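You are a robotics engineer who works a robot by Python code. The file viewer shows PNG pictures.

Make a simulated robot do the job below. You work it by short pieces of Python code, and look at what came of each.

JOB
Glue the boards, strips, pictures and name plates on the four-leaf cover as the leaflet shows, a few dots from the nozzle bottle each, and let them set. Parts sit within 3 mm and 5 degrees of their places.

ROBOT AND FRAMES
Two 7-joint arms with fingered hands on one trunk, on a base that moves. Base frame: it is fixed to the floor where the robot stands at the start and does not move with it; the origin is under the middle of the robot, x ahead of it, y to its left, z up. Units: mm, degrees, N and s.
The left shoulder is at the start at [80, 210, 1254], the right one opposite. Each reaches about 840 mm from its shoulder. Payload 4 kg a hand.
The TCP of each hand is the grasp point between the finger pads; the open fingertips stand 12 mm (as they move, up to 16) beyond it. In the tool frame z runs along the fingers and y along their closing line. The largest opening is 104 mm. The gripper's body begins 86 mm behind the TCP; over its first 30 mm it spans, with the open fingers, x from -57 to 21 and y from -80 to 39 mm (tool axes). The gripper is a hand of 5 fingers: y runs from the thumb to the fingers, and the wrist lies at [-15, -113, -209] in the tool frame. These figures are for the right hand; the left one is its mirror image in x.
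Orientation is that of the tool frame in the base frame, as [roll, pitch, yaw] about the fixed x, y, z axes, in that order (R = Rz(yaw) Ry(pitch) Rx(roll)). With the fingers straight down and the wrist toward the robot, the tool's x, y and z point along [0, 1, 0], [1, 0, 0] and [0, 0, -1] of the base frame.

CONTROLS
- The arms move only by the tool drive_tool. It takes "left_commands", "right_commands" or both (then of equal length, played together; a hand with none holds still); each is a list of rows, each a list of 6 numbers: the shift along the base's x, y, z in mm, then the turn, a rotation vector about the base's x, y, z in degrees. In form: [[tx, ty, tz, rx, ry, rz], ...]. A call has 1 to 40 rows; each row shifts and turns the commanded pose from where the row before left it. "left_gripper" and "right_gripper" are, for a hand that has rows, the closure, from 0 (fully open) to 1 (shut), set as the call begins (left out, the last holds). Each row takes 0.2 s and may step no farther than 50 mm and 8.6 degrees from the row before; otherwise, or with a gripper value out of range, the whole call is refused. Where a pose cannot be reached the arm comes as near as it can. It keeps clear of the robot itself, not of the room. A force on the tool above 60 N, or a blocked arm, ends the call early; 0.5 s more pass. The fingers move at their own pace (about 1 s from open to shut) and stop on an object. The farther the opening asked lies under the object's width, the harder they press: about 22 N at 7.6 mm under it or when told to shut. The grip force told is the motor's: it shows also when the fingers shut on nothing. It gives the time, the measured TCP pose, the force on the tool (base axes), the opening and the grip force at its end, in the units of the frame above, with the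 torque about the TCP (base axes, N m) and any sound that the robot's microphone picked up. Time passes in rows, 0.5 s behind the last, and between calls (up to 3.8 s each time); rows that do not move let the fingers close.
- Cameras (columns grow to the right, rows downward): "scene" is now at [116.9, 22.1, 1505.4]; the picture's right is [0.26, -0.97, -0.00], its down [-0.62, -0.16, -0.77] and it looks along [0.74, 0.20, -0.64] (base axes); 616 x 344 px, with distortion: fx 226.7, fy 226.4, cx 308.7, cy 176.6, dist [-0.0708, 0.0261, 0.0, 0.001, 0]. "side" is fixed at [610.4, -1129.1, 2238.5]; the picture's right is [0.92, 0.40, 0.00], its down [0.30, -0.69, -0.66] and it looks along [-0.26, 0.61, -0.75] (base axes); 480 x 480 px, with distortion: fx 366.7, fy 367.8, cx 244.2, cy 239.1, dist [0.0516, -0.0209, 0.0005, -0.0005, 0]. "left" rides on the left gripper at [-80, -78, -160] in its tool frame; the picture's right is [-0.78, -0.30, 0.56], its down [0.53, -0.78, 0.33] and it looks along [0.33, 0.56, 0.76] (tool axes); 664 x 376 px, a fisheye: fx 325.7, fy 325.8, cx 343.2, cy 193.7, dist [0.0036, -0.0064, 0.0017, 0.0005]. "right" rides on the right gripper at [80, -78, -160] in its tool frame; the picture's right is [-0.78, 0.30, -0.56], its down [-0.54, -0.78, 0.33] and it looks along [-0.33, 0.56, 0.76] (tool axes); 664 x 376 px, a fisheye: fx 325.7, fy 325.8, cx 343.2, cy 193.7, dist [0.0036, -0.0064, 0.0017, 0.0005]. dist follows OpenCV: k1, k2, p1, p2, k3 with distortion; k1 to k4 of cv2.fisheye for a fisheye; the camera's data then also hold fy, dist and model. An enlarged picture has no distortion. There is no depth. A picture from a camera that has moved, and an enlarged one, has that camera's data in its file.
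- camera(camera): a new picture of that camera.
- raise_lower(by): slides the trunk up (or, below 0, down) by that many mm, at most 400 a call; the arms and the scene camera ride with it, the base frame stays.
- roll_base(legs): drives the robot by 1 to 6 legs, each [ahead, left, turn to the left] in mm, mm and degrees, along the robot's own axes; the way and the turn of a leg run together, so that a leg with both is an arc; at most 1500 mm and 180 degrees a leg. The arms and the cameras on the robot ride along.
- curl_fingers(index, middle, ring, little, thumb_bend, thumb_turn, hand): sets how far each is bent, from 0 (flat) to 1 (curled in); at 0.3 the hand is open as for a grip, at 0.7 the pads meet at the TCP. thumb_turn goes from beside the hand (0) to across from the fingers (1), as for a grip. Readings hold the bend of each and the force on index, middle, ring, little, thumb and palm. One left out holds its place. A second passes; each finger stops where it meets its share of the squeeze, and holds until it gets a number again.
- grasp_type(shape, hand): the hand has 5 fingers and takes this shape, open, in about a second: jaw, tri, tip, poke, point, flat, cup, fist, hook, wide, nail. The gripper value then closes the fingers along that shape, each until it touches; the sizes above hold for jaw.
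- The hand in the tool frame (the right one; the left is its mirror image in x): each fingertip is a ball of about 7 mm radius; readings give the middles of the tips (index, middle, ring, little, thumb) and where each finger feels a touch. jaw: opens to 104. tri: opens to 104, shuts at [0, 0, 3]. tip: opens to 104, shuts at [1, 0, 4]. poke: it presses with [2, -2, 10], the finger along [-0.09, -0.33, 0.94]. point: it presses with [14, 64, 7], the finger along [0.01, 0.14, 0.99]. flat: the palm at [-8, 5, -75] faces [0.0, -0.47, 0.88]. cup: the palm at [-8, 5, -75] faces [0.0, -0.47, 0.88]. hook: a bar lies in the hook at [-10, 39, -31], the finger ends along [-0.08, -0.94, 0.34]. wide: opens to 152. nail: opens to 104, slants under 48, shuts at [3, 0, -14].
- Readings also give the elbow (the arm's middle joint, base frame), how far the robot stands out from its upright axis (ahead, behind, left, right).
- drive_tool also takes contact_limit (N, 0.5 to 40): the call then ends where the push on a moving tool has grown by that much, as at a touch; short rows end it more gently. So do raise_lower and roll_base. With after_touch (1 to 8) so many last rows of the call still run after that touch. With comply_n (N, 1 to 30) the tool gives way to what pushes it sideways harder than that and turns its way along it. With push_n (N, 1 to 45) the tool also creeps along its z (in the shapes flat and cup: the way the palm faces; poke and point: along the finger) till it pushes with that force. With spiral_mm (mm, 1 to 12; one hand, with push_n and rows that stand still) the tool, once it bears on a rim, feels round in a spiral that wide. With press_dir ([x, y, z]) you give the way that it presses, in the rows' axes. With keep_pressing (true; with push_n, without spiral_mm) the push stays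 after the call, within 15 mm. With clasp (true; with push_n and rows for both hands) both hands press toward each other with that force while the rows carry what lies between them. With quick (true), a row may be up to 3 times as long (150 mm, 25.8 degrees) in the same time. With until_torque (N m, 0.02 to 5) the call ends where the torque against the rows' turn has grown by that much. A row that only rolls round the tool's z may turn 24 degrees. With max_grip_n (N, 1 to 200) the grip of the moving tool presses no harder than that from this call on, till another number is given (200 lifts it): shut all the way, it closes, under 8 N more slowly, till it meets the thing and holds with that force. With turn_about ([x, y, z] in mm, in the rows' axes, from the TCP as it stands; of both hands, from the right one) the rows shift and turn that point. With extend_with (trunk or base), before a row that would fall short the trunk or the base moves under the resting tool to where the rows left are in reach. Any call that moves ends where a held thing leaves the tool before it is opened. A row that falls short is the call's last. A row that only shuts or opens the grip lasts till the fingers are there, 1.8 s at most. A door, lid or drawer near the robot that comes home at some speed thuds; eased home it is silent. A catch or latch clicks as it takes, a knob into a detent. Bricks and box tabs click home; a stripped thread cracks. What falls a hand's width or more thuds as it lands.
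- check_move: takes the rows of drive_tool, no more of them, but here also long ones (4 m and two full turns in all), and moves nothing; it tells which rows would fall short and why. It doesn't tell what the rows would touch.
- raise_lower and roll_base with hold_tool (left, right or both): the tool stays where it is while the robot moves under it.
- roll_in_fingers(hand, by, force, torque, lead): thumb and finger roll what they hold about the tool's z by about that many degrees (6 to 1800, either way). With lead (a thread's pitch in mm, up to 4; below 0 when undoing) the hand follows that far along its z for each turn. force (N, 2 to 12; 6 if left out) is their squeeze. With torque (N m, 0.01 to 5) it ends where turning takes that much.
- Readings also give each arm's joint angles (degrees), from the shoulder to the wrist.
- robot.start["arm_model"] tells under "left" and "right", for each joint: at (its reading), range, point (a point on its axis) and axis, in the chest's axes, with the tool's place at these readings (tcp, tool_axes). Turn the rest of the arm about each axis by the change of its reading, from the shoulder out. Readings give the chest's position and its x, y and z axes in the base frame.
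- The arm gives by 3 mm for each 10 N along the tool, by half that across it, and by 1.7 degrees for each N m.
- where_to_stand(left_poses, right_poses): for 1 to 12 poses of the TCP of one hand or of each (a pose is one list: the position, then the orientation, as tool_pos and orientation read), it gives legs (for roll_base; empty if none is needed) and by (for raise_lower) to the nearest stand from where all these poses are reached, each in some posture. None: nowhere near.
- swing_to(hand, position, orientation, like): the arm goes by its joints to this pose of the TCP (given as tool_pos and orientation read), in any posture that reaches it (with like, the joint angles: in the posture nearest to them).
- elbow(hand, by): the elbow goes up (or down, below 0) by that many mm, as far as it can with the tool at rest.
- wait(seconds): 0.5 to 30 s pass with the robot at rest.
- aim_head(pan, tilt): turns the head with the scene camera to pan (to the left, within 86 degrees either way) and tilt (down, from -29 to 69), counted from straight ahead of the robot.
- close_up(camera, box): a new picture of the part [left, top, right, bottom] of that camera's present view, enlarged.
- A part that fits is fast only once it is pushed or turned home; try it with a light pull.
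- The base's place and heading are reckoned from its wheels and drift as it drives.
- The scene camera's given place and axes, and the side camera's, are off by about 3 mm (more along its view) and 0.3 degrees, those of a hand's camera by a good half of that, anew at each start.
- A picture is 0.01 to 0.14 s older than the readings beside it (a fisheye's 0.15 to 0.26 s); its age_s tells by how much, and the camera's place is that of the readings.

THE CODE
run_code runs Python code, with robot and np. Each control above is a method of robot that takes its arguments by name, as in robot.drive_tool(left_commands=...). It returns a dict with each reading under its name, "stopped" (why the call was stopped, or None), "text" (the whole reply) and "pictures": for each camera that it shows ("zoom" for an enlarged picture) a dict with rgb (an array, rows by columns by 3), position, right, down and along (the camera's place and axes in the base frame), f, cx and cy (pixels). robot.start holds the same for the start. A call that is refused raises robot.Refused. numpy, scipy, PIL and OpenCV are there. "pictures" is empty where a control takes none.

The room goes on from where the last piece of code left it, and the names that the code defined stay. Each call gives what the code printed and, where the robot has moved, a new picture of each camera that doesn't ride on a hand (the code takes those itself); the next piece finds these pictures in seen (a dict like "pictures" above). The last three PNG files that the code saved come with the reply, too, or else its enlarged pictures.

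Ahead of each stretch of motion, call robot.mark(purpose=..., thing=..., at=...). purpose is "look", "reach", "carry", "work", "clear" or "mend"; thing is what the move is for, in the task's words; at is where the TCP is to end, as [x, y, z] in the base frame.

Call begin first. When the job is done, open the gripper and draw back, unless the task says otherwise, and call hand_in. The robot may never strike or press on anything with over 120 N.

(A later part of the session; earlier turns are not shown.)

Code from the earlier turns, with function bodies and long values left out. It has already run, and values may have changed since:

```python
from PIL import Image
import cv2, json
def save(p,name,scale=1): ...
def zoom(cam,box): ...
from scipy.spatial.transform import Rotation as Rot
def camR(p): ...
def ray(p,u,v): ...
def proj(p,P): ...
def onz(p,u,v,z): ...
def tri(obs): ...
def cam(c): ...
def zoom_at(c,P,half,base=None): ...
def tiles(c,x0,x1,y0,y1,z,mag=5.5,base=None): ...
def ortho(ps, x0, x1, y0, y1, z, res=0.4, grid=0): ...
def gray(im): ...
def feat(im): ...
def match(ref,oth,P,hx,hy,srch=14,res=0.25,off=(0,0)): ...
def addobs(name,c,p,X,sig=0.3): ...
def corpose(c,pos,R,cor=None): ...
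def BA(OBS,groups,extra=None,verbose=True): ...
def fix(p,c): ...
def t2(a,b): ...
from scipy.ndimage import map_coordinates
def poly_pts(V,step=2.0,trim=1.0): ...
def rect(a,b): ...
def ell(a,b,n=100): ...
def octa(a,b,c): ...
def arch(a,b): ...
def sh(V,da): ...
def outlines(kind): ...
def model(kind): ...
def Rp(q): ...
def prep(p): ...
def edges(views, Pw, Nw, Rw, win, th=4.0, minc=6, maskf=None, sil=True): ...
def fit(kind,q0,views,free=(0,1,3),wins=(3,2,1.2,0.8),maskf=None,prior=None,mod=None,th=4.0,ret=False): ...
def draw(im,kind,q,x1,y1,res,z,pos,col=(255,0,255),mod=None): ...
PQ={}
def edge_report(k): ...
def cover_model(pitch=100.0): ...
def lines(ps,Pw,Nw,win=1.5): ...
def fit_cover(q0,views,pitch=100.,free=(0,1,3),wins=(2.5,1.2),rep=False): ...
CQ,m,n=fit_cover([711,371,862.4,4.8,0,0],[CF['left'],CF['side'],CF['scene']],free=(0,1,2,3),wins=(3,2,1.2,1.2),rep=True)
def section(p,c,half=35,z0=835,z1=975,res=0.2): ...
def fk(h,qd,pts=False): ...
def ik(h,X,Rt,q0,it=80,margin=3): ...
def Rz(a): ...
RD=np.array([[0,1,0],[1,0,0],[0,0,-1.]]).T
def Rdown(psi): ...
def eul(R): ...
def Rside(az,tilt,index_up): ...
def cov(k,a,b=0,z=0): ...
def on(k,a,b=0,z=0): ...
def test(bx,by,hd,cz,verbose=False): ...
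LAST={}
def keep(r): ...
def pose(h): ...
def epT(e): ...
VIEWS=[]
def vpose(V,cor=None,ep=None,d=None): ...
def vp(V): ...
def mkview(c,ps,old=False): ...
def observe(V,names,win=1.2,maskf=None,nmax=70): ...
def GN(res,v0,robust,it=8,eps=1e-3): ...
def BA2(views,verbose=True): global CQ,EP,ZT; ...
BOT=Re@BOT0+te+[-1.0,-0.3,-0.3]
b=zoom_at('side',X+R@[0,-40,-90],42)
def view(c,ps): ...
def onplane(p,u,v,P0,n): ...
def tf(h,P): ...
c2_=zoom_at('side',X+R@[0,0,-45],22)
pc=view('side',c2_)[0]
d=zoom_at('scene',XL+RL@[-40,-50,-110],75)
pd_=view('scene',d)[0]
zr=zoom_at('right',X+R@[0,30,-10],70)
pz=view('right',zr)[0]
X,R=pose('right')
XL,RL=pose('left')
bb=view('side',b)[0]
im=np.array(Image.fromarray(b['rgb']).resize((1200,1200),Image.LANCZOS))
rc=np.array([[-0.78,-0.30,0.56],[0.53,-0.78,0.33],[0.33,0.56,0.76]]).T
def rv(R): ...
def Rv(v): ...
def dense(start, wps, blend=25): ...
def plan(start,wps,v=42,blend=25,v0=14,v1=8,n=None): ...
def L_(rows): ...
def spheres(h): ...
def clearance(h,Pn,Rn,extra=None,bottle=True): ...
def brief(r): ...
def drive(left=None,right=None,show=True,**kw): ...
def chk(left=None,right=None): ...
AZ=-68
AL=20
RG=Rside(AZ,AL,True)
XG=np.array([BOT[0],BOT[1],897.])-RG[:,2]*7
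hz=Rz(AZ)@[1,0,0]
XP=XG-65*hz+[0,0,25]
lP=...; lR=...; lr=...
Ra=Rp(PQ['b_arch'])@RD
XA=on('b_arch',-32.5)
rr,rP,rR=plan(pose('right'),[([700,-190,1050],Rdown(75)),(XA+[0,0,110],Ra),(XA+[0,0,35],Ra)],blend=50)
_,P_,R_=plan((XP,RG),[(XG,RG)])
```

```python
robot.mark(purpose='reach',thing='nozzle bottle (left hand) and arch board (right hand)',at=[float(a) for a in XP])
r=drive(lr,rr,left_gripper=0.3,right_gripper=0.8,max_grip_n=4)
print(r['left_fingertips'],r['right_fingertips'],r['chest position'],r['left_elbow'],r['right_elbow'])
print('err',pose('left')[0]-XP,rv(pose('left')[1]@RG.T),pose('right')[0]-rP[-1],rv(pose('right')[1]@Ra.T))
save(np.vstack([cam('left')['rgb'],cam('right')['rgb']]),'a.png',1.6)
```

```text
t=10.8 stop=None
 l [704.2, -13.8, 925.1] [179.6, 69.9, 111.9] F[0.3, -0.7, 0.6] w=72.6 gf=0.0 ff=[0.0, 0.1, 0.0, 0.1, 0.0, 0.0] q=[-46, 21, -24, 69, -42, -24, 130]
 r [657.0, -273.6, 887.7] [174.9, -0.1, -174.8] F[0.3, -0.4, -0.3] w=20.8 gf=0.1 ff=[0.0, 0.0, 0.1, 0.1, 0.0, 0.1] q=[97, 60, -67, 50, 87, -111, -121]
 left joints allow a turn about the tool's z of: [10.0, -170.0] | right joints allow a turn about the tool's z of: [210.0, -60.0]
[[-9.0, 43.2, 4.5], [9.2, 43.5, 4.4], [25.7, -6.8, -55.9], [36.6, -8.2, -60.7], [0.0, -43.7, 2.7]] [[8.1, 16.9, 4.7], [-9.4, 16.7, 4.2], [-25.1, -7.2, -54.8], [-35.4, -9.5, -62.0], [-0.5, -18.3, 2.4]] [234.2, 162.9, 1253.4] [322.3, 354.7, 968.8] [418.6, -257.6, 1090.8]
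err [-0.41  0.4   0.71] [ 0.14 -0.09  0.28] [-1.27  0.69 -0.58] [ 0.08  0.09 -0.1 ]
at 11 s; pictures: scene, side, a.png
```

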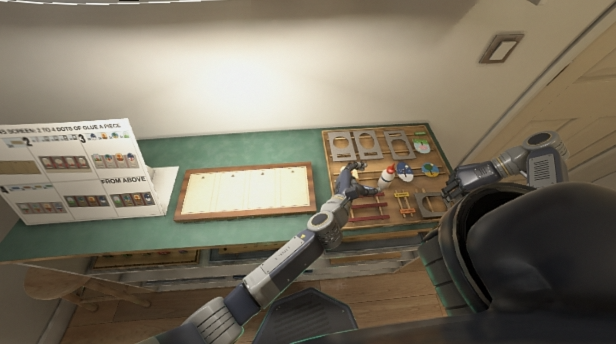

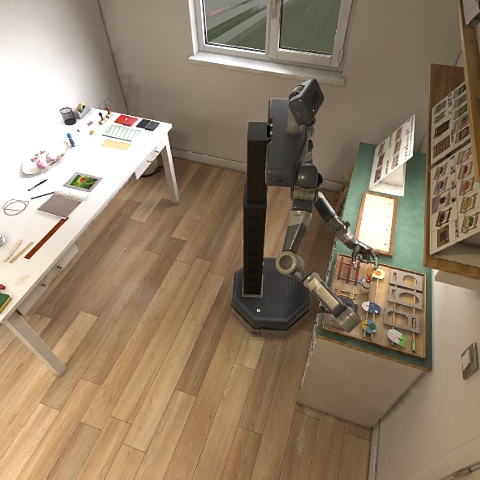

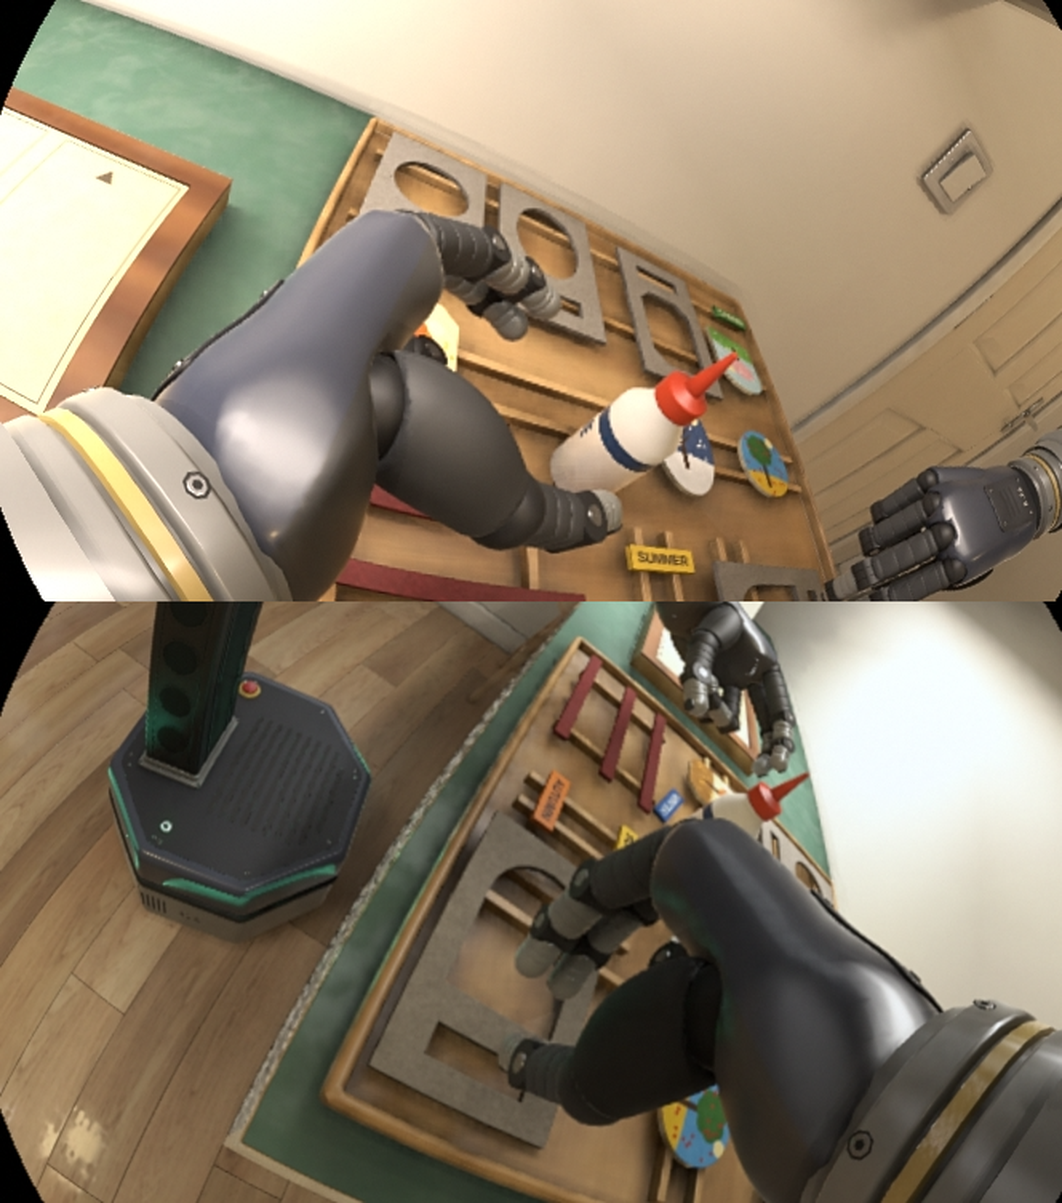

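```python
def hand_spheres(h):
    X,R=pose(h); s=1 if h=='left' else -1; tp=np.array(LAST[h+'_fingertips']); S=[]
    for i,kn in ((0,[-6*s,30,-75]),(1,[12*s,34,-78])):
        kn=np.array(kn,float); mid=(kn+tp[i])/2+[0,14,0]
        for t in np.linspace(0,1,9): S.append(np.r_[(1-t)**2*kn+2*t*(1-t)*mid+t*t*tp[i],15-6*t])
    b=np.array([0,-38,-75.]); mid=(b+tp[4])/2+[0,-10,0]
    for t in np.linspace(0,1,9): S.append(np.r_[(1-t)**2*b+2*t*(1-t)*mid+t*t*tp[4],21-11.5*t])
    S+=[[15*s,0,-95,42],[15*s,-50,-128,46],[15*s,-75,-160,50],[35*s,15,-45,24],[15*s,-113,-209,58]]
    S=np.array(S); S[:,:3]=S[:,:3]@R.T+X; return S
def arm_spheres(h):
    X,R=pose(h); w=X+R@np.array([15 if h=='left' else -15,-113,-209]); e=np.array(LAST[h+'_elbow']); c=np.array(LAST['chest position'])+np.array(LAST['chest axes']).T@[76,210 if h=='left' else -210,0]
    return np.array([np.r_[w+(e-w)*t,58] for t in np.linspace(0,1,8)]+[np.r_[e+(c-e)*t,62] for t in np.linspace(0,1,8)]+[np.r_[c,100]])
def mkmask(extra=None):
    S=np.vstack([hand_spheres('left'),hand_spheres('right'),arm_spheres('left'),arm_spheres('right')]+([extra] if extra is not None else []))
    def f(p,Q):
        o=p['position']; d=Q-o; L=np.linalg.norm(d,axis=1); d=d/L[:,None]; c=S[:,:3]-o
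        t=np.clip(d@c.T,0,L[:,None]); dist=np.linalg.norm(c[None]-t[...,None]*d[:,None,:],axis=2)
        return ((dist>S[:,3])|(np.linalg.norm(c,axis=1)<S[:,3]+12)).all(1)
    return f
def shots(c,pts,half=None,base=None):
    # enlarged pictures that cover the given world points
    base=base or cam(c); H,W=base['rgb'].shape[:2]; half=half or {'scene':52,'side':40,'left':60,'right':60}[c]
    hh=half*H/W if c in('scene','side') else half
    uv=proj(base,pts); uv=uv[(uv[:,0]>4)&(uv[:,0]<W-4)&(uv[:,1]>4)&(uv[:,1]<H-4)]; out=[]
    while len(uv) and len(out)<14:
        a=uv[np.argmin(uv[:,0]+uv[:,1]*0.3)]; near=uv[(abs(uv[:,0]-a[0])<1.6*half)&(abs(uv[:,1]-a[1])<1.6*hh)]
        lo=near.min(0);hi=near.max(0); ctr=np.clip((lo+hi)/2,a-.8*np.array([half,hh]),a+.8*np.array([half,hh])); ctr=np.clip(ctr,[half,hh],[W-half,H-hh])
        out.append(zoom(c,[ctr[0]-half,ctr[1]-hh,ctr[0]+half,ctr[1]+hh]))
        done=(abs(uv[:,0]-ctr[0])<.85*half)&(abs(uv[:,1]-ctr[1])<.85*hh); done|=(uv==a).all(1)
        uv=uv[~done]
    return out
def wpts(k,q=None):
    if k=='cover': return cover_model()[0]@Rp(CQ).T+CQ[:3]
    q=PQ[k] if q is None else q; return model(k)[0]@Rp(q).T+q[:3]
def addview(c,names,half=None,win=2.0):
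    mk=mkmask(); ps=shots(c,np.vstack([wpts(k) for k in names])[::3],half); V=mkview(c,ps); V['mk']=mk; observe(V,names,win=win,maskf=mk); VIEWS.append(V); return V
Va=addview('left',['cover','b_round','b_oval','b_oct','p_round','n_summer','p_arch'],80)
Vb=addview('right',['b_arch','n_autumn','s1','s2','s3','p_round'],70)
Vc=addview('scene',['cover','b_round','b_oval','b_oct','p_round','n_summer','n_autumn','p_oval','s2','s3'])
BA2(VIEWS,False)
for V in VIEWS[-3:]: observe(V,list(V['obs']),win=1.0,maskf=V['mk'])
BA2(VIEWS,2); print(PQ['b_arch'])
zl=view('left',zoom_at('left',BOT-[0,0,30],70))[0]; zs=view('scene',zoom_at('scene',BOT-[0,0,30],40))[0]; zr=view('right',zoom_at('right',BOT-[0,0,20],60))[0]
def nozzle_px(p,guess):
    uv=proj(p,guess)[0]; im=p['rgb'].astype(int); m=(im[...,0]>1.7*im[...,1])&(im[...,0]>110); return uv,m
save(np.hstack([section(p,BOT) for p in (zl,zs,zr)]),'a.png',1.5)
```

```text
prior cost 42.1 med 0.28 EP [-5.33 -4.06 -0.05] ZT 856.85 +-0.48 CQ [704.18 367.4  860.2    4.67   0.     0.  ] [0.56 0.34 0.47 0.05]
  scene [ 1.36 -4.4   1.81 -0.22  0.19 -0.22] [0.54 0.56 0.53 0.05 0.05 0.06]
  side [-0.09  1.45  2.03 -0.    0.07  0.08] [1.25 0.95 0.97 0.03 0.04 0.05]
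  left [ 0.3   1.08  2.33 -0.07 -0.02  0.19] [0.38 0.5  0.52 0.05 0.05 0.05]
  right [-1.95 -0.8   0.49 -0.11 -0.02 -0.12] [0.43 0.41 0.48 0.05 0.05 0.05]
  view scene True [ 0.54  0.03 -0.06 -0.04  0.03 -0.03] 16
  view side True [ 0. -0. -0. -0. -0. -0.] 16
  view left True [-0.35 -0.06  0.36 -0.04 -0.04  0.04] 16
  view right True [-0.19  0.06 -0.28 -0.09  0.03 -0.  ] 15
  view scene False [-0.31  0.07  0.12  0.   -0.   -0.  ] 7
  view right False [-0.15  0.15 -0.16  0.01  0.05  0.01] ['cover', 'b_oct', 'n_spring', 'b_round']
  view left False [-0.14 -0.23  0.09 -0.03  0.03 -0.05] ['cover']
  view left False [ 0.65 -0.24 -0.51  0.11  0.03 -0.06] 7
  view right False [-0.03  0.27  0.34  0.01  0.02  0.01] ['b_arch', 'n_autumn', 's1', 's2', 's3']
  view scene False [-0.01 -0.02  0.17 -0.01  0.    0.03] 10
[ 654.76 -241.15  854.55   95.26   -4.99    0.  ]
at 11 s; pictures: a.png
```

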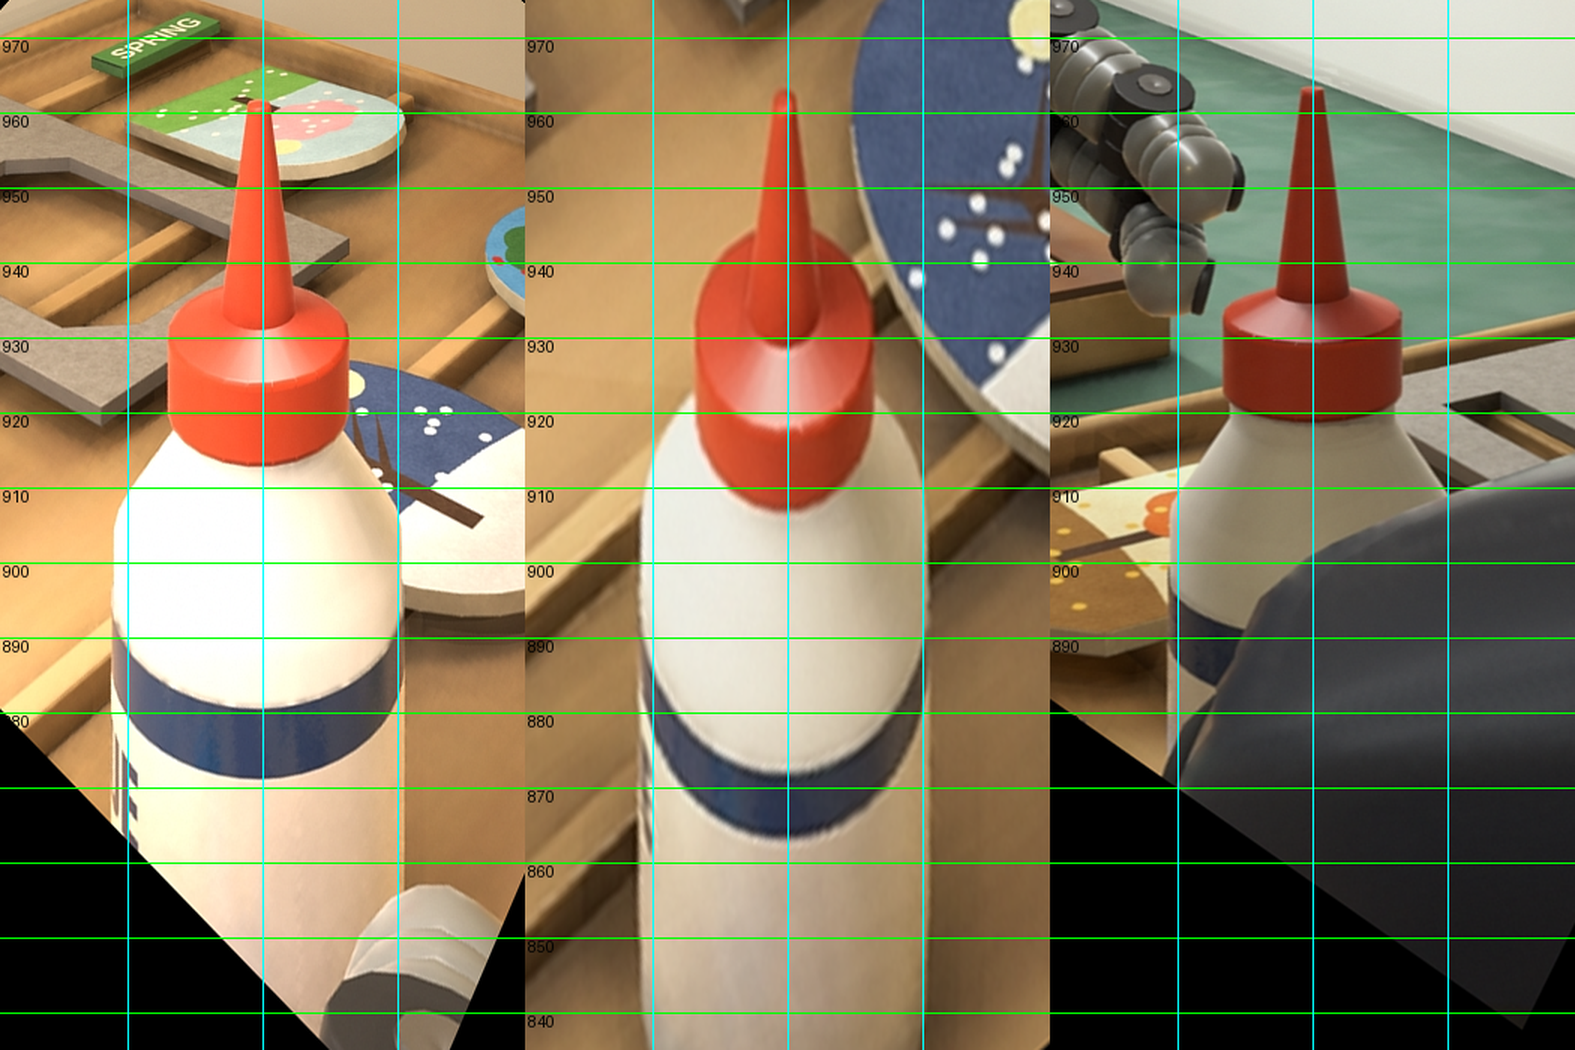

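```python
BOT=np.array([731.9,-80.2,962.7])
XG=np.array([BOT[0],BOT[1],894.5])-3.5*hz
rows,P_,R_=plan(pose('left'),[(XG-20*hz+[0,0,4],RG),(XG,RG)],v=25,blend=12)
robot.mark(purpose='reach',thing='nozzle bottle',at=[float(a) for a in XG])
r=drive(left=rows); print(pose('left')[0]-XG)
r=drive(left=np.zeros((1,6)),left_gripper=1.0,max_grip_n=4); print(r['left_fingertips'])
save(cam('left'),'a.png',1.6); save(zoom_at('scene',XG,45),'b.png',1.6)
```

```text
t=11.9 stop=None
 l [730.3, -76.8, 894.2] [179.7, 69.9, 111.4] F[-0.3, 0.2, 0.3] w=72.6 gf=0.0 ff=[0.0, 0.0, 0.1, 0.0, 0.0, 0.0] q=[-57, 34, -18, 45, -66, -20, 159]
 r [656.7, -273.8, 888.2] [174.9, -0.1, -174.8] F[0.7, 0.3, 0.0] w=20.8 gf=0.1 ff=[0.1, 0.1, 0.0, 0.0, 0.0, 0.0] q=[97, 59, -67, 51, 87, -111, -121]
 left joints allow a turn about the tool's z of: [0.0, -120.0]
[-0.29  0.15 -0.3 ]
t=14.0 stop=None
 l [729.8, -76.5, 893.8] [179.8, 69.8, 111.4] F[0.0, -0.1, -0.4] w=32.3 gf=4.1 ff=[2.0, 2.3, 0.1, 0.1, 4.0, 0.1] q=[-57, 34, -18, 45, -66, -20, 159]
 r [656.1, -273.3, 888.3] [174.9, -0.2, -174.8] F[-0.1, -0.2, -0.1] w=20.8 gf=0.1 ff=[0.1, 0.0, 0.0, 0.1, 0.1, 0.1] q=[97, 60, -67, 51, 87, -111, -121]
 left_mean force: [0.01, -0.01, 0.08] | left_touch: [[-8.9, 15.9, 2.6], [7.5, 16.1, 4.9], -, -, [0.3, -20.5, 3.9]] | right_mean force: [-0.23, -0.06, -0.19] | left joints allow a turn about the tool's z of: [0.0, -120.0]
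[[-9.2, 21.3, 4.0], [8.4, 21.6, 4.6], [25.3, -7.2, -58.0], [36.0, -8.2, -63.4], [0.3, -27.3, 3.3]]
at 14 s; pictures: scene, side, a.png, b.png
```

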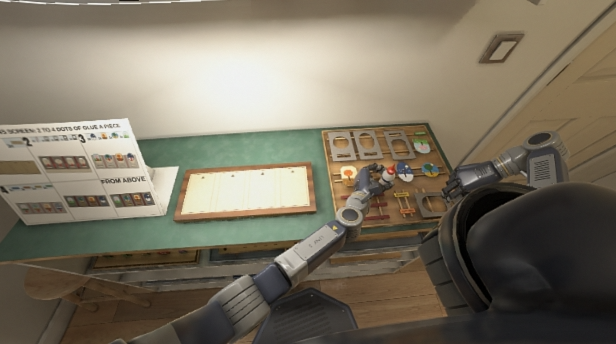

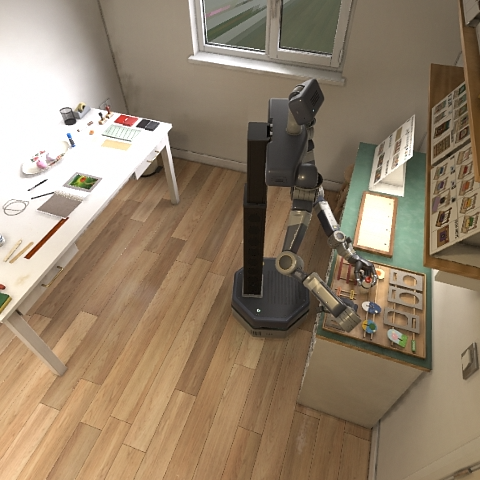

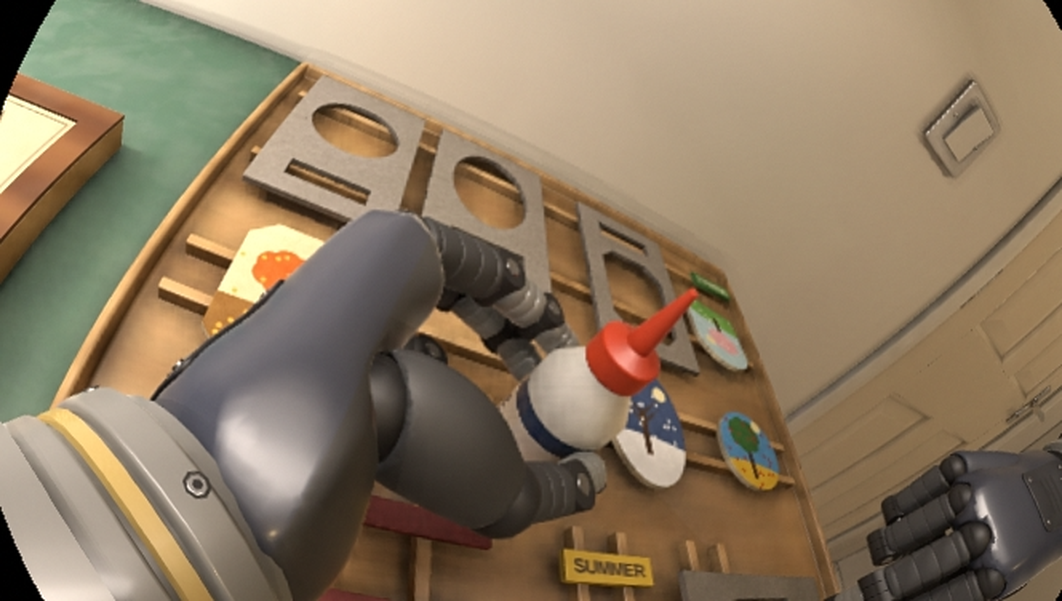

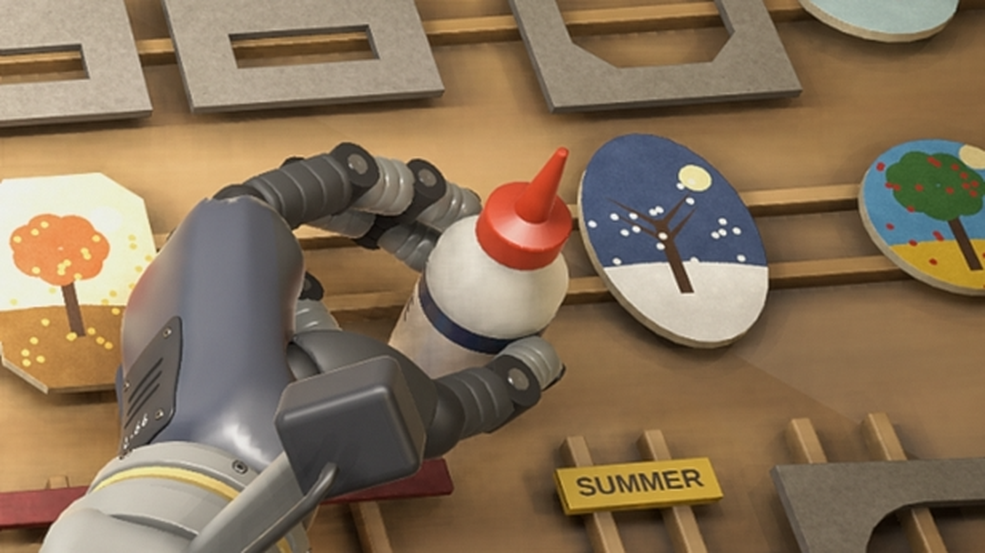

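```python
PROF=np.array([[0,0],[1.5,0],[4.8,-27.3],[12,-31.2],[12,-41.8],[0,-41.8]])
def sdf2(r,h):
    p=np.stack([r,h],-1); best=np.full(r.shape,1e9)
    for a,b in zip(PROF[:-1],PROF[1:]):
        t=np.clip(((p-a)@(b-a))/((b-a)@(b-a)),0,1); best=np.minimum(best,np.linalg.norm(p-a-t[...,None]*(b-a),axis=-1))
    ins=(h<0)&(h>-41.8)&(r<np.interp(-h,-PROF[1:5,1],PROF[1:5,0])); return np.where(ins,-best,best)
def red_contour(p,near):
    im=cv2.GaussianBlur(p['rgb'].astype(np.float32),(0,0),0.8); m=((im[...,0]-im[...,1])/(im[...,0]+im[...,1]+20)>0.30).astype(np.uint8)
    m=cv2.morphologyEx(m,cv2.MORPH_OPEN,np.ones((3,3),np.uint8)); cs,_=cv2.findContours(m,cv2.RETR_EXTERNAL,cv2.CHAIN_APPROX_NONE); uv=proj(p,near)[0]
    c=max(cs,key=lambda c:min(cv2.pointPolygonTest(c,(float(uv[0]),float(uv[1])),True),3)+np.sqrt(cv2.contourArea(c))*.2); return c[:,0,:].astype(float)
def fit_nozzle(ps,tip0,n0,ret=False):
    O=[];D=[]
    for p in ps:
        c=red_contour(p,tip0-30*n0); c=c[np.linspace(0,len(c)-1,min(len(c),160)).astype(int)]
        d=np.c_[(c[:,0]-p['cx'])/p['f'],(c[:,1]-p['cy'])/p['f'],np.ones(len(c))]@camR(p).T; D.append(d/np.linalg.norm(d,axis=1)[:,None]); O.append(np.tile(p['position'],(len(c),1)))
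    O=np.vstack(O);D=np.vstack(D); e1=np.cross(n0,[.3,.5,.8]);e1/=np.linalg.norm(e1);e2=np.cross(n0,e1)
    def un(v): n=n0+e1*v[3]/50+e2*v[4]/50; return tip0+v[:3],n/np.linalg.norm(n)
    def res(v):
        t,n=un(v); t0=((t-25*n-O)*D).sum(1); S=O[:,None]+(t0[:,None]+np.arange(-32,32,0.2))[...,None]*D[:,None]-t
        h=S@n; r=np.sqrt(np.maximum((S*S).sum(-1)-h*h,0)); return np.r_[sdf2(r,h).min(1)/0.15,v[:3]/6,v[3:]/6]
    x,r,sd=GN(res,np.zeros(5),np.r_[np.ones(len(O),bool),np.zeros(5,bool)],it=15,eps=0.02); t,n=un(x)
    return t,n,round(float(np.median(abs(r[:-5]))*0.15),2)
zl=view('left',zoom_at('left',BOT-[0,0,18],60))[0]; zs=view('scene',zoom_at('scene',BOT-[0,0,20],30))[0]; zr=view('right',zoom_at('right',BOT-[0,0,20],50))[0]
up=np.array([0,0,1.])
for nm,ps in [('l',[zl]),('r',[zr]),('all',[zl,zs,zr])]: print(nm,fit_nozzle(ps,BOT,up))
t,n,e=fit_nozzle([zl],BOT,up); X,R=pose('left'); TIP=(t-X)@R; NAX=n@R; print(TIP,NAX); save(zl,'a.png')
GRIP_POSE=(XG.copy(),RG.copy()); TIP0=TIP.copy(); NAX0=NAX.copy()
```

```text
l (array([731.64, -84.69, 959.94]), array([ 0.03, -0.03,  1.  ]), 0.08)
r (array([737.21, -64.03, 957.19]), array([0.01, 0.02, 1.  ]), 0.12)
all (array([729.65, -80.27, 963.79]), array([0.01, 0.01, 1.  ]), 0.67)
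[-64.93  -1.23 -15.06] [-0.95  0.02 -0.31]
at 14 s; pictures: a.png
```

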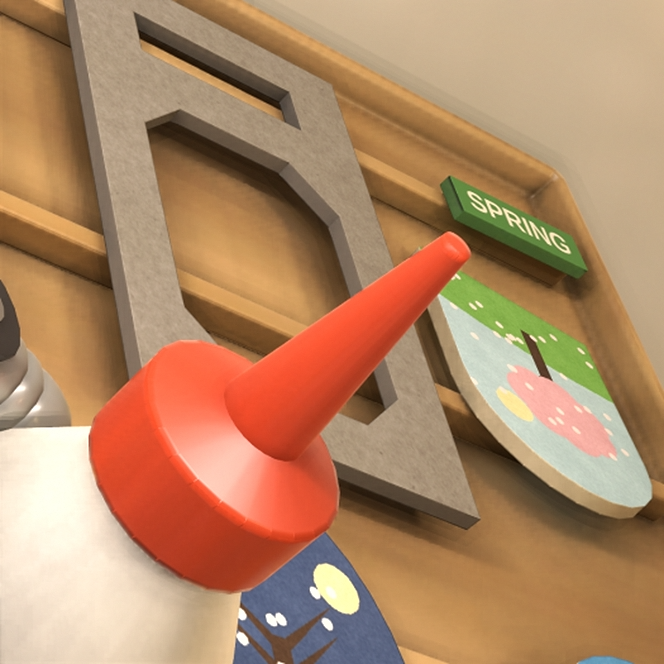

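```python
PROF=PROF*0.972
t,n,e=fit_nozzle([zl],BOT,up); X,R=pose('left'); TIP=(t-X)@R; NAX=n@R; print(t,n,e,TIP,NAX); TIP0=TIP.copy(); NAX0=NAX.copy()
r=robot.camera(camera='right'); print([k for k in r if k not in('pictures',)][:8])
for h in('left','right'):
    p=cam(h); X,R=pose(h); print(h,(p['position']-X)@R,(R.T@camR(p)).T.round(4).tolist())
def local_fit(k,q0,c='right',free=(0,1,2,3,4,5),wins=(2.5,1.5,1.0,0.8),half=70,prior=None,extra=None):
    ps=view(c,shots(c,wpts(k,q0)[::3],half)); mk=mkmask(extra)
    return fit(k,q0,[ps],free=free,wins=wins,maskf=mk,prior=prior),ps
(q,e,n),ps=local_fit('b_arch',PQ['b_arch']); print(q,e,n,PQ['b_arch'])
(q2,e,n),ps=local_fit('b_arch',PQ['b_arch'],free=(0,1,3)); print(q2,e,n)
def overlay(p,items=(),tips=None,scale=2,pts=()):
    im=np.array(Image.fromarray(p['rgb']).resize((int(p['rgb'].shape[1]*scale),int(p['rgb'].shape[0]*scale)),Image.LANCZOS))
    for k,q,col in items:
        for uv in (proj(p,wpts(k,q))+.5)*scale-.5: cv2.circle(im,(int(round(uv[0])),int(round(uv[1]))),1,col,-1)
    for P in pts:
        uv=(proj(p,P)[0]+.5)*scale-.5; cv2.drawMarker(im,(int(round(uv[0])),int(round(uv[1]))),(0,200,0),cv2.MARKER_CROSS,12,1)
    if tips:
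        X,R=pose(tips)
        for i in (0,1,4):
            c=X+R@np.array(LAST[tips+'_fingertips'][i]); d=c-p['position']; e1=np.cross(d,[0,1,.3]);e1/=np.linalg.norm(e1);e2=np.cross(d,e1);e2/=np.linalg.norm(e2); t=np.linspace(0,6.28,40)[:,None]
            for uv in (proj(p,c+7*(e1*np.cos(t)+e2*np.sin(t)))+.5)*scale-.5: cv2.circle(im,(int(round(uv[0])),int(round(uv[1]))),1,(255,0,0),-1)
    return im
X,R=pose('right'); zr=view('right',zoom_at('right',X+R@[0,0,12],75))[0]
save(overlay(zr,[('b_arch',q,(255,0,255))],'right'),'a.png')
```

```text
[726.86 -79.79 962.28] [0.02 0.01 1.  ] 0.56 [-64.95  -3.86 -21.79] [-0.94  0.02 -0.35]
['stopped', 'text', 'taken']
left [ -79.46  -79.07 -159.93] [[-0.7774, -0.2958, 0.5552], [0.5335, -0.7776, 0.3327], [0.3332, 0.5548, 0.7623]]
right [  79.32  -78.33 -159.92] [[-0.776, 0.2962, -0.5568], [-0.5348, -0.7769, 0.3322], [-0.3342, 0.5556, 0.7613]]
[ 655.28 -241.48  852.83   95.22   -5.53   -0.18] 0.1 258 [ 654.76 -241.15  854.55   95.26   -4.99    0.  ]
[ 654.63 -242.62  854.55   95.48   -4.99    0.  ] 0.21 273
at 14 s; pictures: a.png
```

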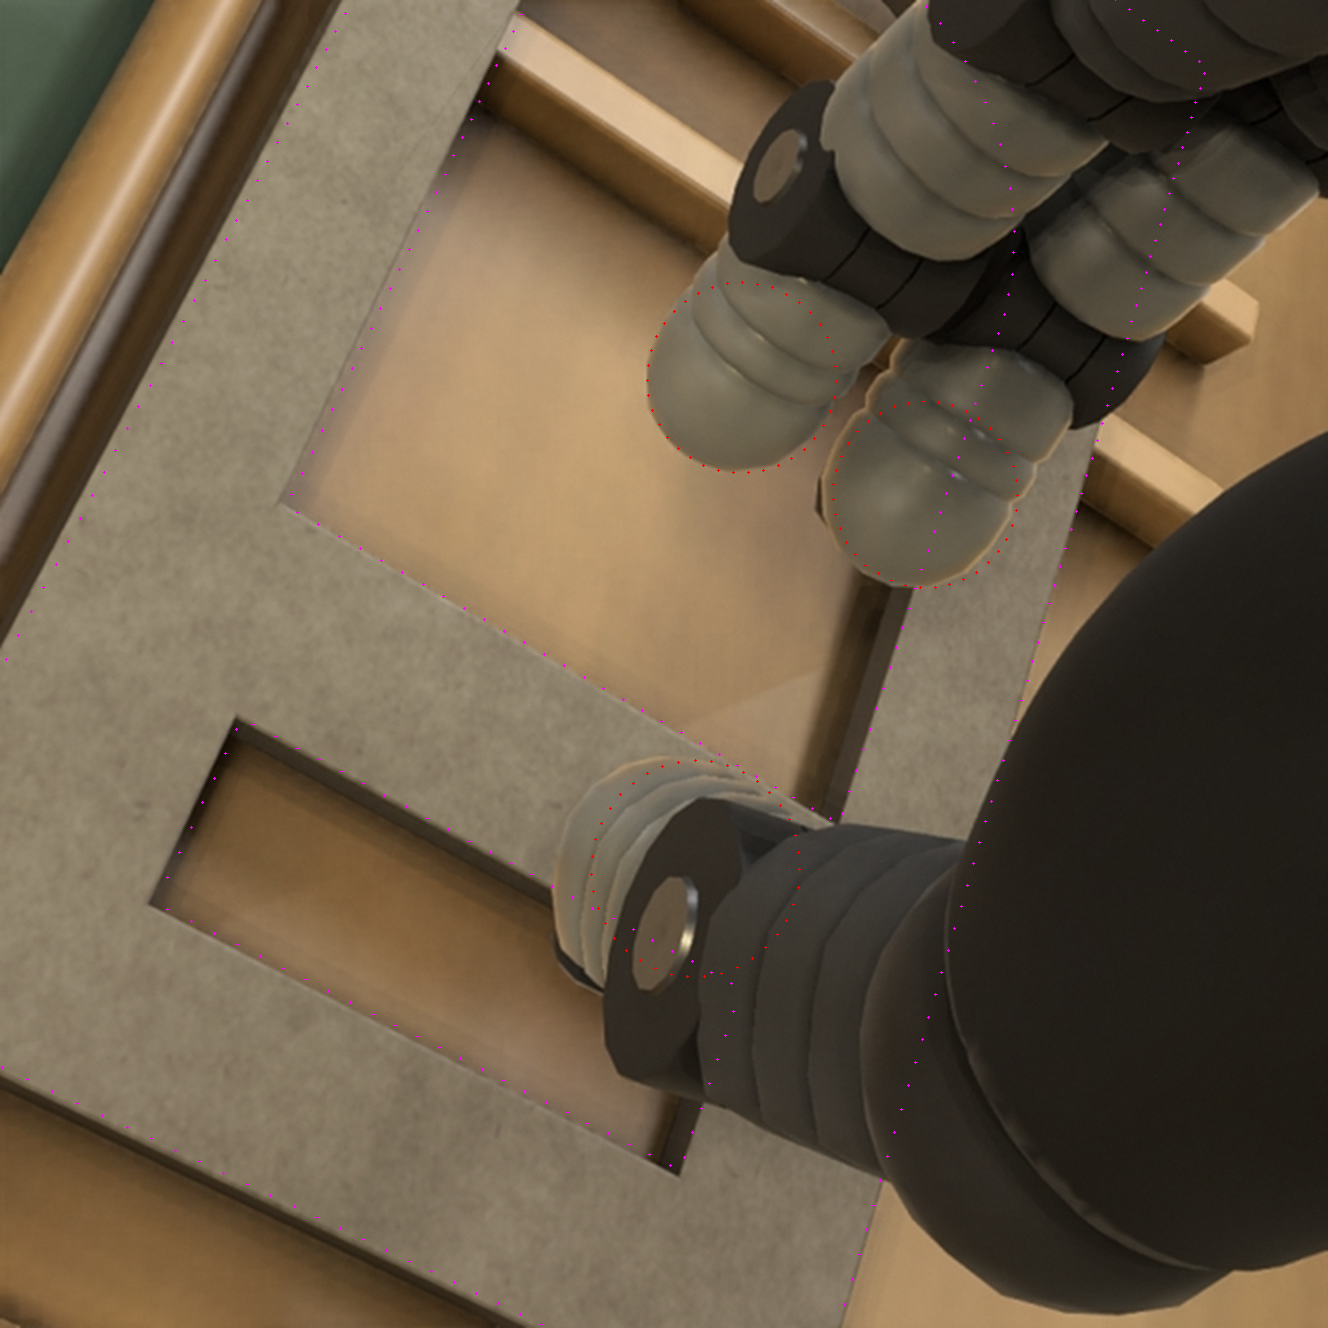

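```python
print(Vb['pos'],cam('right')['position'],rv(Vb['R']@camR(cam('right')).T))
def edges(views,Pw,Nw,Rw,win,th=4.0,minc=5,maskf=None,sil=None):
    out=[]; Tw=np.cross(Rw[:,2],Nw)
    for ps in views:
        pos=ps[0]['position']; dv=pos-Pw; wall=th*(dv*Nw).sum(1)/np.maximum(dv@Rw[:,2],1e-6)   # apparent width of the side wall
        pxmm=ps[0]['f']/np.linalg.norm(dv.mean(0)); top=(pxmm>3.0) if sil is None else (not sil)
        dz=np.zeros(len(Pw)) if top else np.where(wall>0,-th,0.); Q=Pw+dz[:,None]*Rw[:,2]
        use=((wall<0.15)|(wall>max(0.9,4.5/pxmm))) if top else np.ones(len(Q),bool)
        best=np.full(len(Q),-1.);bi=np.zeros(len(Q),int)
        for k,p in enumerate(ps):
            uv=proj(p,Q);H,W=p['rgb'].shape[:2]; m=np.minimum(np.minimum(uv[:,0],W-uv[:,0]),np.minimum(uv[:,1],H-uv[:,1]))
            bi=np.where(m>best,k,bi);best=np.maximum(best,m)
        s=np.arange(-win-.5,win+.51,0.1)
        for k,p in enumerate(ps):
            ii=np.where((bi==k)&(best>8)&use)[0]
            if maskf is not None and len(ii): ii=ii[maskf(p,Q[ii])]
            if not len(ii): continue
            f=prep(p); v=0
            for t in (-.4,0,.4):
                uv=proj(p,(Q[ii,None,:]+s[None,:,None]*Nw[ii,None,:]+t*Tw[ii,None,:]).reshape(-1,3))
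                v=v+np.stack([map_coordinates(f[...,c],[uv[:,1],uv[:,0]],order=1,mode='nearest') for c in range(3)],-1).reshape(len(ii),len(s),3)/3
            g=np.linalg.norm((v[:,4:]-v[:,:-4])*[1,2,2],axis=2); ss=s[2:-2]
            sc=g.copy()
            if top:   # prefer a pair of edges one wall apart, and of the pair the inner one
                for a,i in enumerate(ii):
                    if wall[i]>0.15: sc[a]=np.where(ss>max(0.6*wall[i],win-wall[i]*.4 if win>wall[i] else 0),0.3*g[a],g[a])
            j=(np.sqrt(sc)*np.exp(-0.5*(ss/win)**2)).argmax(1)
            for a,i in enumerate(ii):
                jj=j[a]
                while 0<jj<len(ss)-1 and max(g[a,jj-1],g[a,jj+1])>g[a,jj]: jj+=1 if g[a,jj+1]>g[a,jj-1] else -1
                if 0<jj<len(ss)-1 and g[a,jj]>minc*min(1,pxmm/4):
                    dd=g[a,jj-1]-2*g[a,jj]+g[a,jj+1]; o=ss[jj]+(0.05*(g[a,jj-1]-g[a,jj+1])/dd if dd<0 else 0)
                    out.append((i,dz[i],pos,Q[i]+o*Nw[i],Tw[i],o,pxmm))
    return out
(q,e,n),ps=local_fit('b_arch',PQ['b_arch'],wins=(2,1.5,1,0.7,0.5)); print(q,e,n,PQ['b_arch'])
qq,ob,r,I,P,N=fit('b_arch',q,[ps],free=(0,1,2,3,4,5),wins=(0.8,),maskf=mkmask(),ret=True); off=np.array([o[5] for o in ob]); ang=np.round(np.degrees(np.arctan2(N[:,1],N[:,0]))/45).astype(int)%8
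for i in sorted(set(I)): print(i,{int(a*45):(round(float(np.median(off[(I==i)&(ang==a)])),2),int(((I==i)&(ang==a)).sum())) for a in range(8) if ((I==i)&(ang==a)).sum()>2})
save(overlay(zr,[('b_arch',q,(255,0,255))],'right'),'a.png')
```

```text
[ 586.5 -372.2 1040.7] [ 586.  -372.3 1040.9] [ 0.03 -0.06 -0.01]
[ 654.17 -242.99  855.     94.98   -4.71   -0.05] 0.03 161 [ 654.76 -241.15  854.55   95.26   -4.99    0.  ]
0 {0: (0.03, 26), 270: (0.02, 16)}
1 {0: (-0.0, 19), 90: (0.04, 7), 180: (0.12, 9), 225: (0.07, 7), 270: (-0.04, 31)}
2 {0: (-0.0, 24), 180: (-0.02, 15), 270: (0.02, 7)}
at 14 s; pictures: a.png
```

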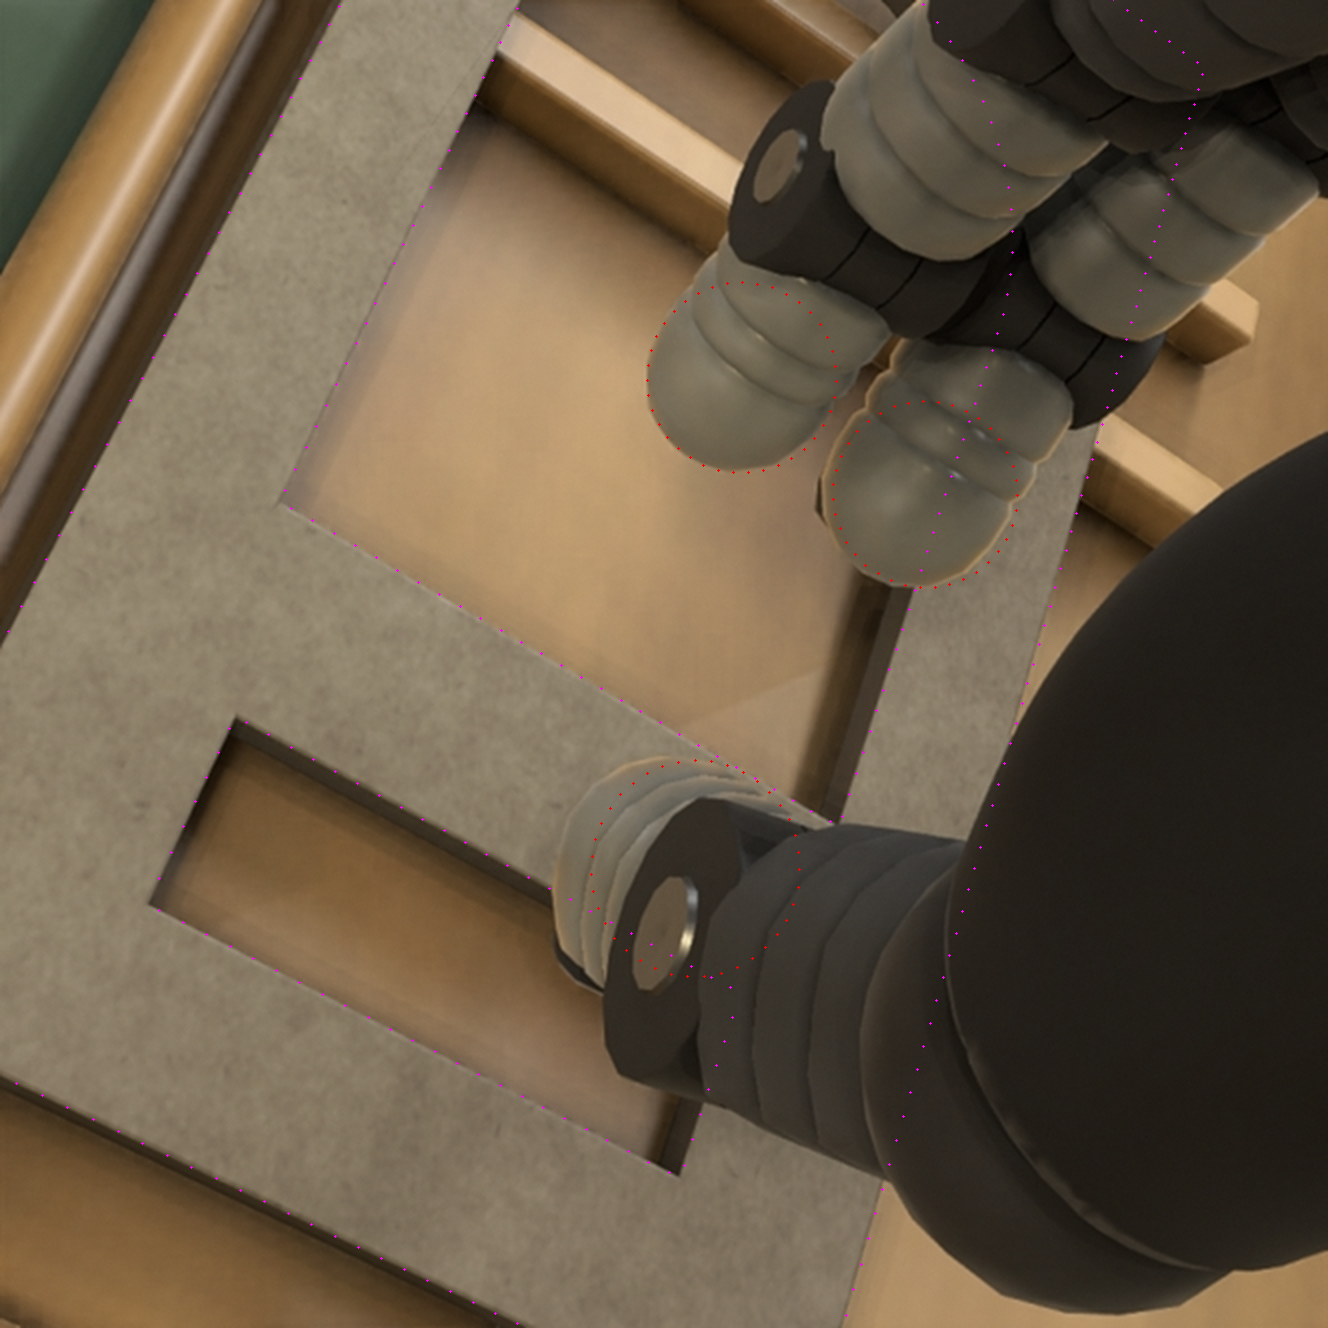

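```python
def edges(views,Pw,Nw,Rw,win,th=4.0,minc=5,maskf=None,sil=None):
    out=[]; Tw=np.cross(Rw[:,2],Nw)
    for ps in views:
        pos=ps[0]['position']; dv=pos-Pw; wall=th*(dv*Nw).sum(1)/np.maximum(dv@Rw[:,2],1e-6)
        pxmm=ps[0]['f']/np.linalg.norm(dv.mean(0)); top=(pxmm>2.6) if sil is None else (not sil)
        dz=np.zeros(len(Pw)) if top else np.where(wall>0,-th,0.); Q=Pw+dz[:,None]*Rw[:,2]
        use=((wall<0.1)|(wall>max(0.5,3.0/pxmm))) if top else np.ones(len(Q),bool)
        best=np.full(len(Q),-1.);bi=np.zeros(len(Q),int)
        for k,p in enumerate(ps):
            uv=proj(p,Q);H,W=p['rgb'].shape[:2]; m=np.minimum(np.minimum(uv[:,0],W-uv[:,0]),np.minimum(uv[:,1],H-uv[:,1]))
            bi=np.where(m>best,k,bi);best=np.maximum(best,m)
        s=np.arange(-win-.7,win+.71,0.1)
        for k,p in enumerate(ps):
            ii=np.where((bi==k)&(best>8)&use)[0]
            if maskf is not None and len(ii): ii=ii[maskf(p,Q[ii])]
            if not len(ii): continue
            f=prep(p); v=0
            for t in (-.5,-.25,0,.25,.5):
                uv=proj(p,(Q[ii,None,:]+s[None,:,None]*Nw[ii,None,:]+t*Tw[ii,None,:]).reshape(-1,3))
                v=v+np.stack([map_coordinates(f[...,c],[uv[:,1],uv[:,0]],order=1,mode='nearest') for c in range(3)],-1).reshape(len(ii),len(s),3)/5
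            g=np.linalg.norm((v[:,4:]-v[:,:-4])*[1,2,2],axis=2); ss=s[2:-2]
            for a,i in enumerate(ii):
                if top:
                    thr=max(9*min(1,pxmm/6),0.36*g[a].max()); c=np.where(g[a]>=thr)[0]
                    if not len(c): continue
                    jj=c[0]
                else: jj=(g[a]*np.exp(-0.5*(ss/win)**2)).argmax()
                while 0<jj<len(ss)-1 and max(g[a,jj-1],g[a,jj+1])>g[a,jj]: jj+=1 if g[a,jj+1]>g[a,jj-1] else -1
                if 0<jj<len(ss)-1 and g[a,jj]>minc*min(1,pxmm/4):
                    dd=g[a,jj-1]-2*g[a,jj]+g[a,jj+1]; o=ss[jj]+(0.05*(g[a,jj-1]-g[a,jj+1])/dd if dd<0 else 0)
                    out.append((i,dz[i],pos,Q[i]+o*Nw[i],Tw[i],o,pxmm))
    return out
def report(k,q,ps,free=(0,1,2,3,4,5),mk=None):
    qq,ob,r,I,P,N=fit(k,q,[ps],free=free,wins=(1.2,1.2),maskf=mk,ret=True); off=np.array([o[5] for o in ob]); ang=np.round(np.degrees(np.arctan2(N[:,1],N[:,0]))/45).astype(int)%8
    for i in sorted(set(I)): print(' ',i,{int(a*45):(round(float(np.median(off[(I==i)&(ang==a)])),2),int(((I==i)&(ang==a)).sum())) for a in range(8) if ((I==i)&(ang==a)).sum()>2})
    return qq
(q,e,n),ps=local_fit('b_arch',PQ['b_arch'],wins=(2.5,2,1.5,1.2)); print(q,e,n,PQ['b_arch'])
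report('b_arch',q,ps,mk=mkmask())
for k in ['b_arch','b_oct','b_oval','b_round']: print(k,report(k,PQ[k],vp(VIEWS[3])))
save(overlay(zr,[('b_arch',q,(255,0,255))],'right'),'a.png')
```

```text
[ 654.19 -242.93  854.87   95.04   -4.76   -0.08] 0.03 272 [ 654.76 -241.15  854.55   95.26   -4.99    0.  ]
  0 {0: (0.05, 25), 90: (-0.01, 70), 180: (0.01, 42), 270: (0.08, 15)}
  1 {0: (0.01, 19), 90: (0.01, 7), 180: (0.12, 8), 225: (0.08, 9), 270: (-0.21, 31)}
  2 {0: (-0.01, 23), 180: (-0.03, 15), 270: (0.01, 7)}
  0 {0: (-0.33, 42), 90: (-1.44, 48), 180: (0.02, 42), 270: (0.02, 70)}
  1 {0: (-0.15, 19), 90: (-0.07, 30), 135: (-0.85, 9), 180: (-0.63, 9), 225: (-0.32, 10), 270: (-0.21, 31)}
  2 {0: (-0.07, 24), 90: (0.57, 5), 180: (-0.12, 24), 270: (-0.29, 7)}
b_arch [ 656.29 -242.21  851.97   95.4    -4.93   -0.6 ]
  0 {0: (-0.06, 42), 90: (-0.06, 70), 180: (-0.18, 42), 270: (-0.1, 70)}
  1 {0: (-0.12, 16), 45: (-0.47, 8), 90: (-0.29, 28), 135: (-0.26, 8), 180: (-0.24, 16), 225: (-0.08, 8), 270: (-0.15, 27), 315: (-0.16, 8)}
  2 {0: (-0.27, 24), 90: (-0.2, 7), 180: (-0.28, 24), 270: (-1.03, 6)}
b_oct [ 901.27 -168.14  856.18  185.12    0.04    0.01]
  0 {0: (-0.04, 42), 90: (-0.03, 70), 180: (-0.03, 39), 270: (0.01, 70)}
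  1 {0: (-0.04, 8), 45: (0.02, 12), 90: (-0.0, 18), 135: (-0.08, 12), 180: (-0.11, 8), 225: (-0.0, 12), 270: (-0.03, 16), 315: (-0.02, 12)}
  2 {0: (-0.08, 24), 90: (-0.04, 7), 180: (0.11, 24), 270: (-0.53, 7)}
b_oval [900.43 -49.59 856.63   5.1    0.06   0.03]
  0 {0: (-0.06, 42), 90: (0.02, 70), 180: (0.03, 42), 270: (-0.13, 70)}
  1 {0: (0.06, 12), 45: (-0.18, 13), 90: (-0.53, 12), 135: (-0.31, 13), 180: (-0.2, 11), 225: (0.31, 13), 270: (-0.18, 9), 315: (0.22, 13)}
  2 {0: (0.03, 24), 90: (-0.58, 7), 180: (0.06, 24), 270: (-1.35, 7)}
b_round [896.03  49.76 852.96   4.92  -0.42  -0.04]
at 14 s; pictures: a.png
```

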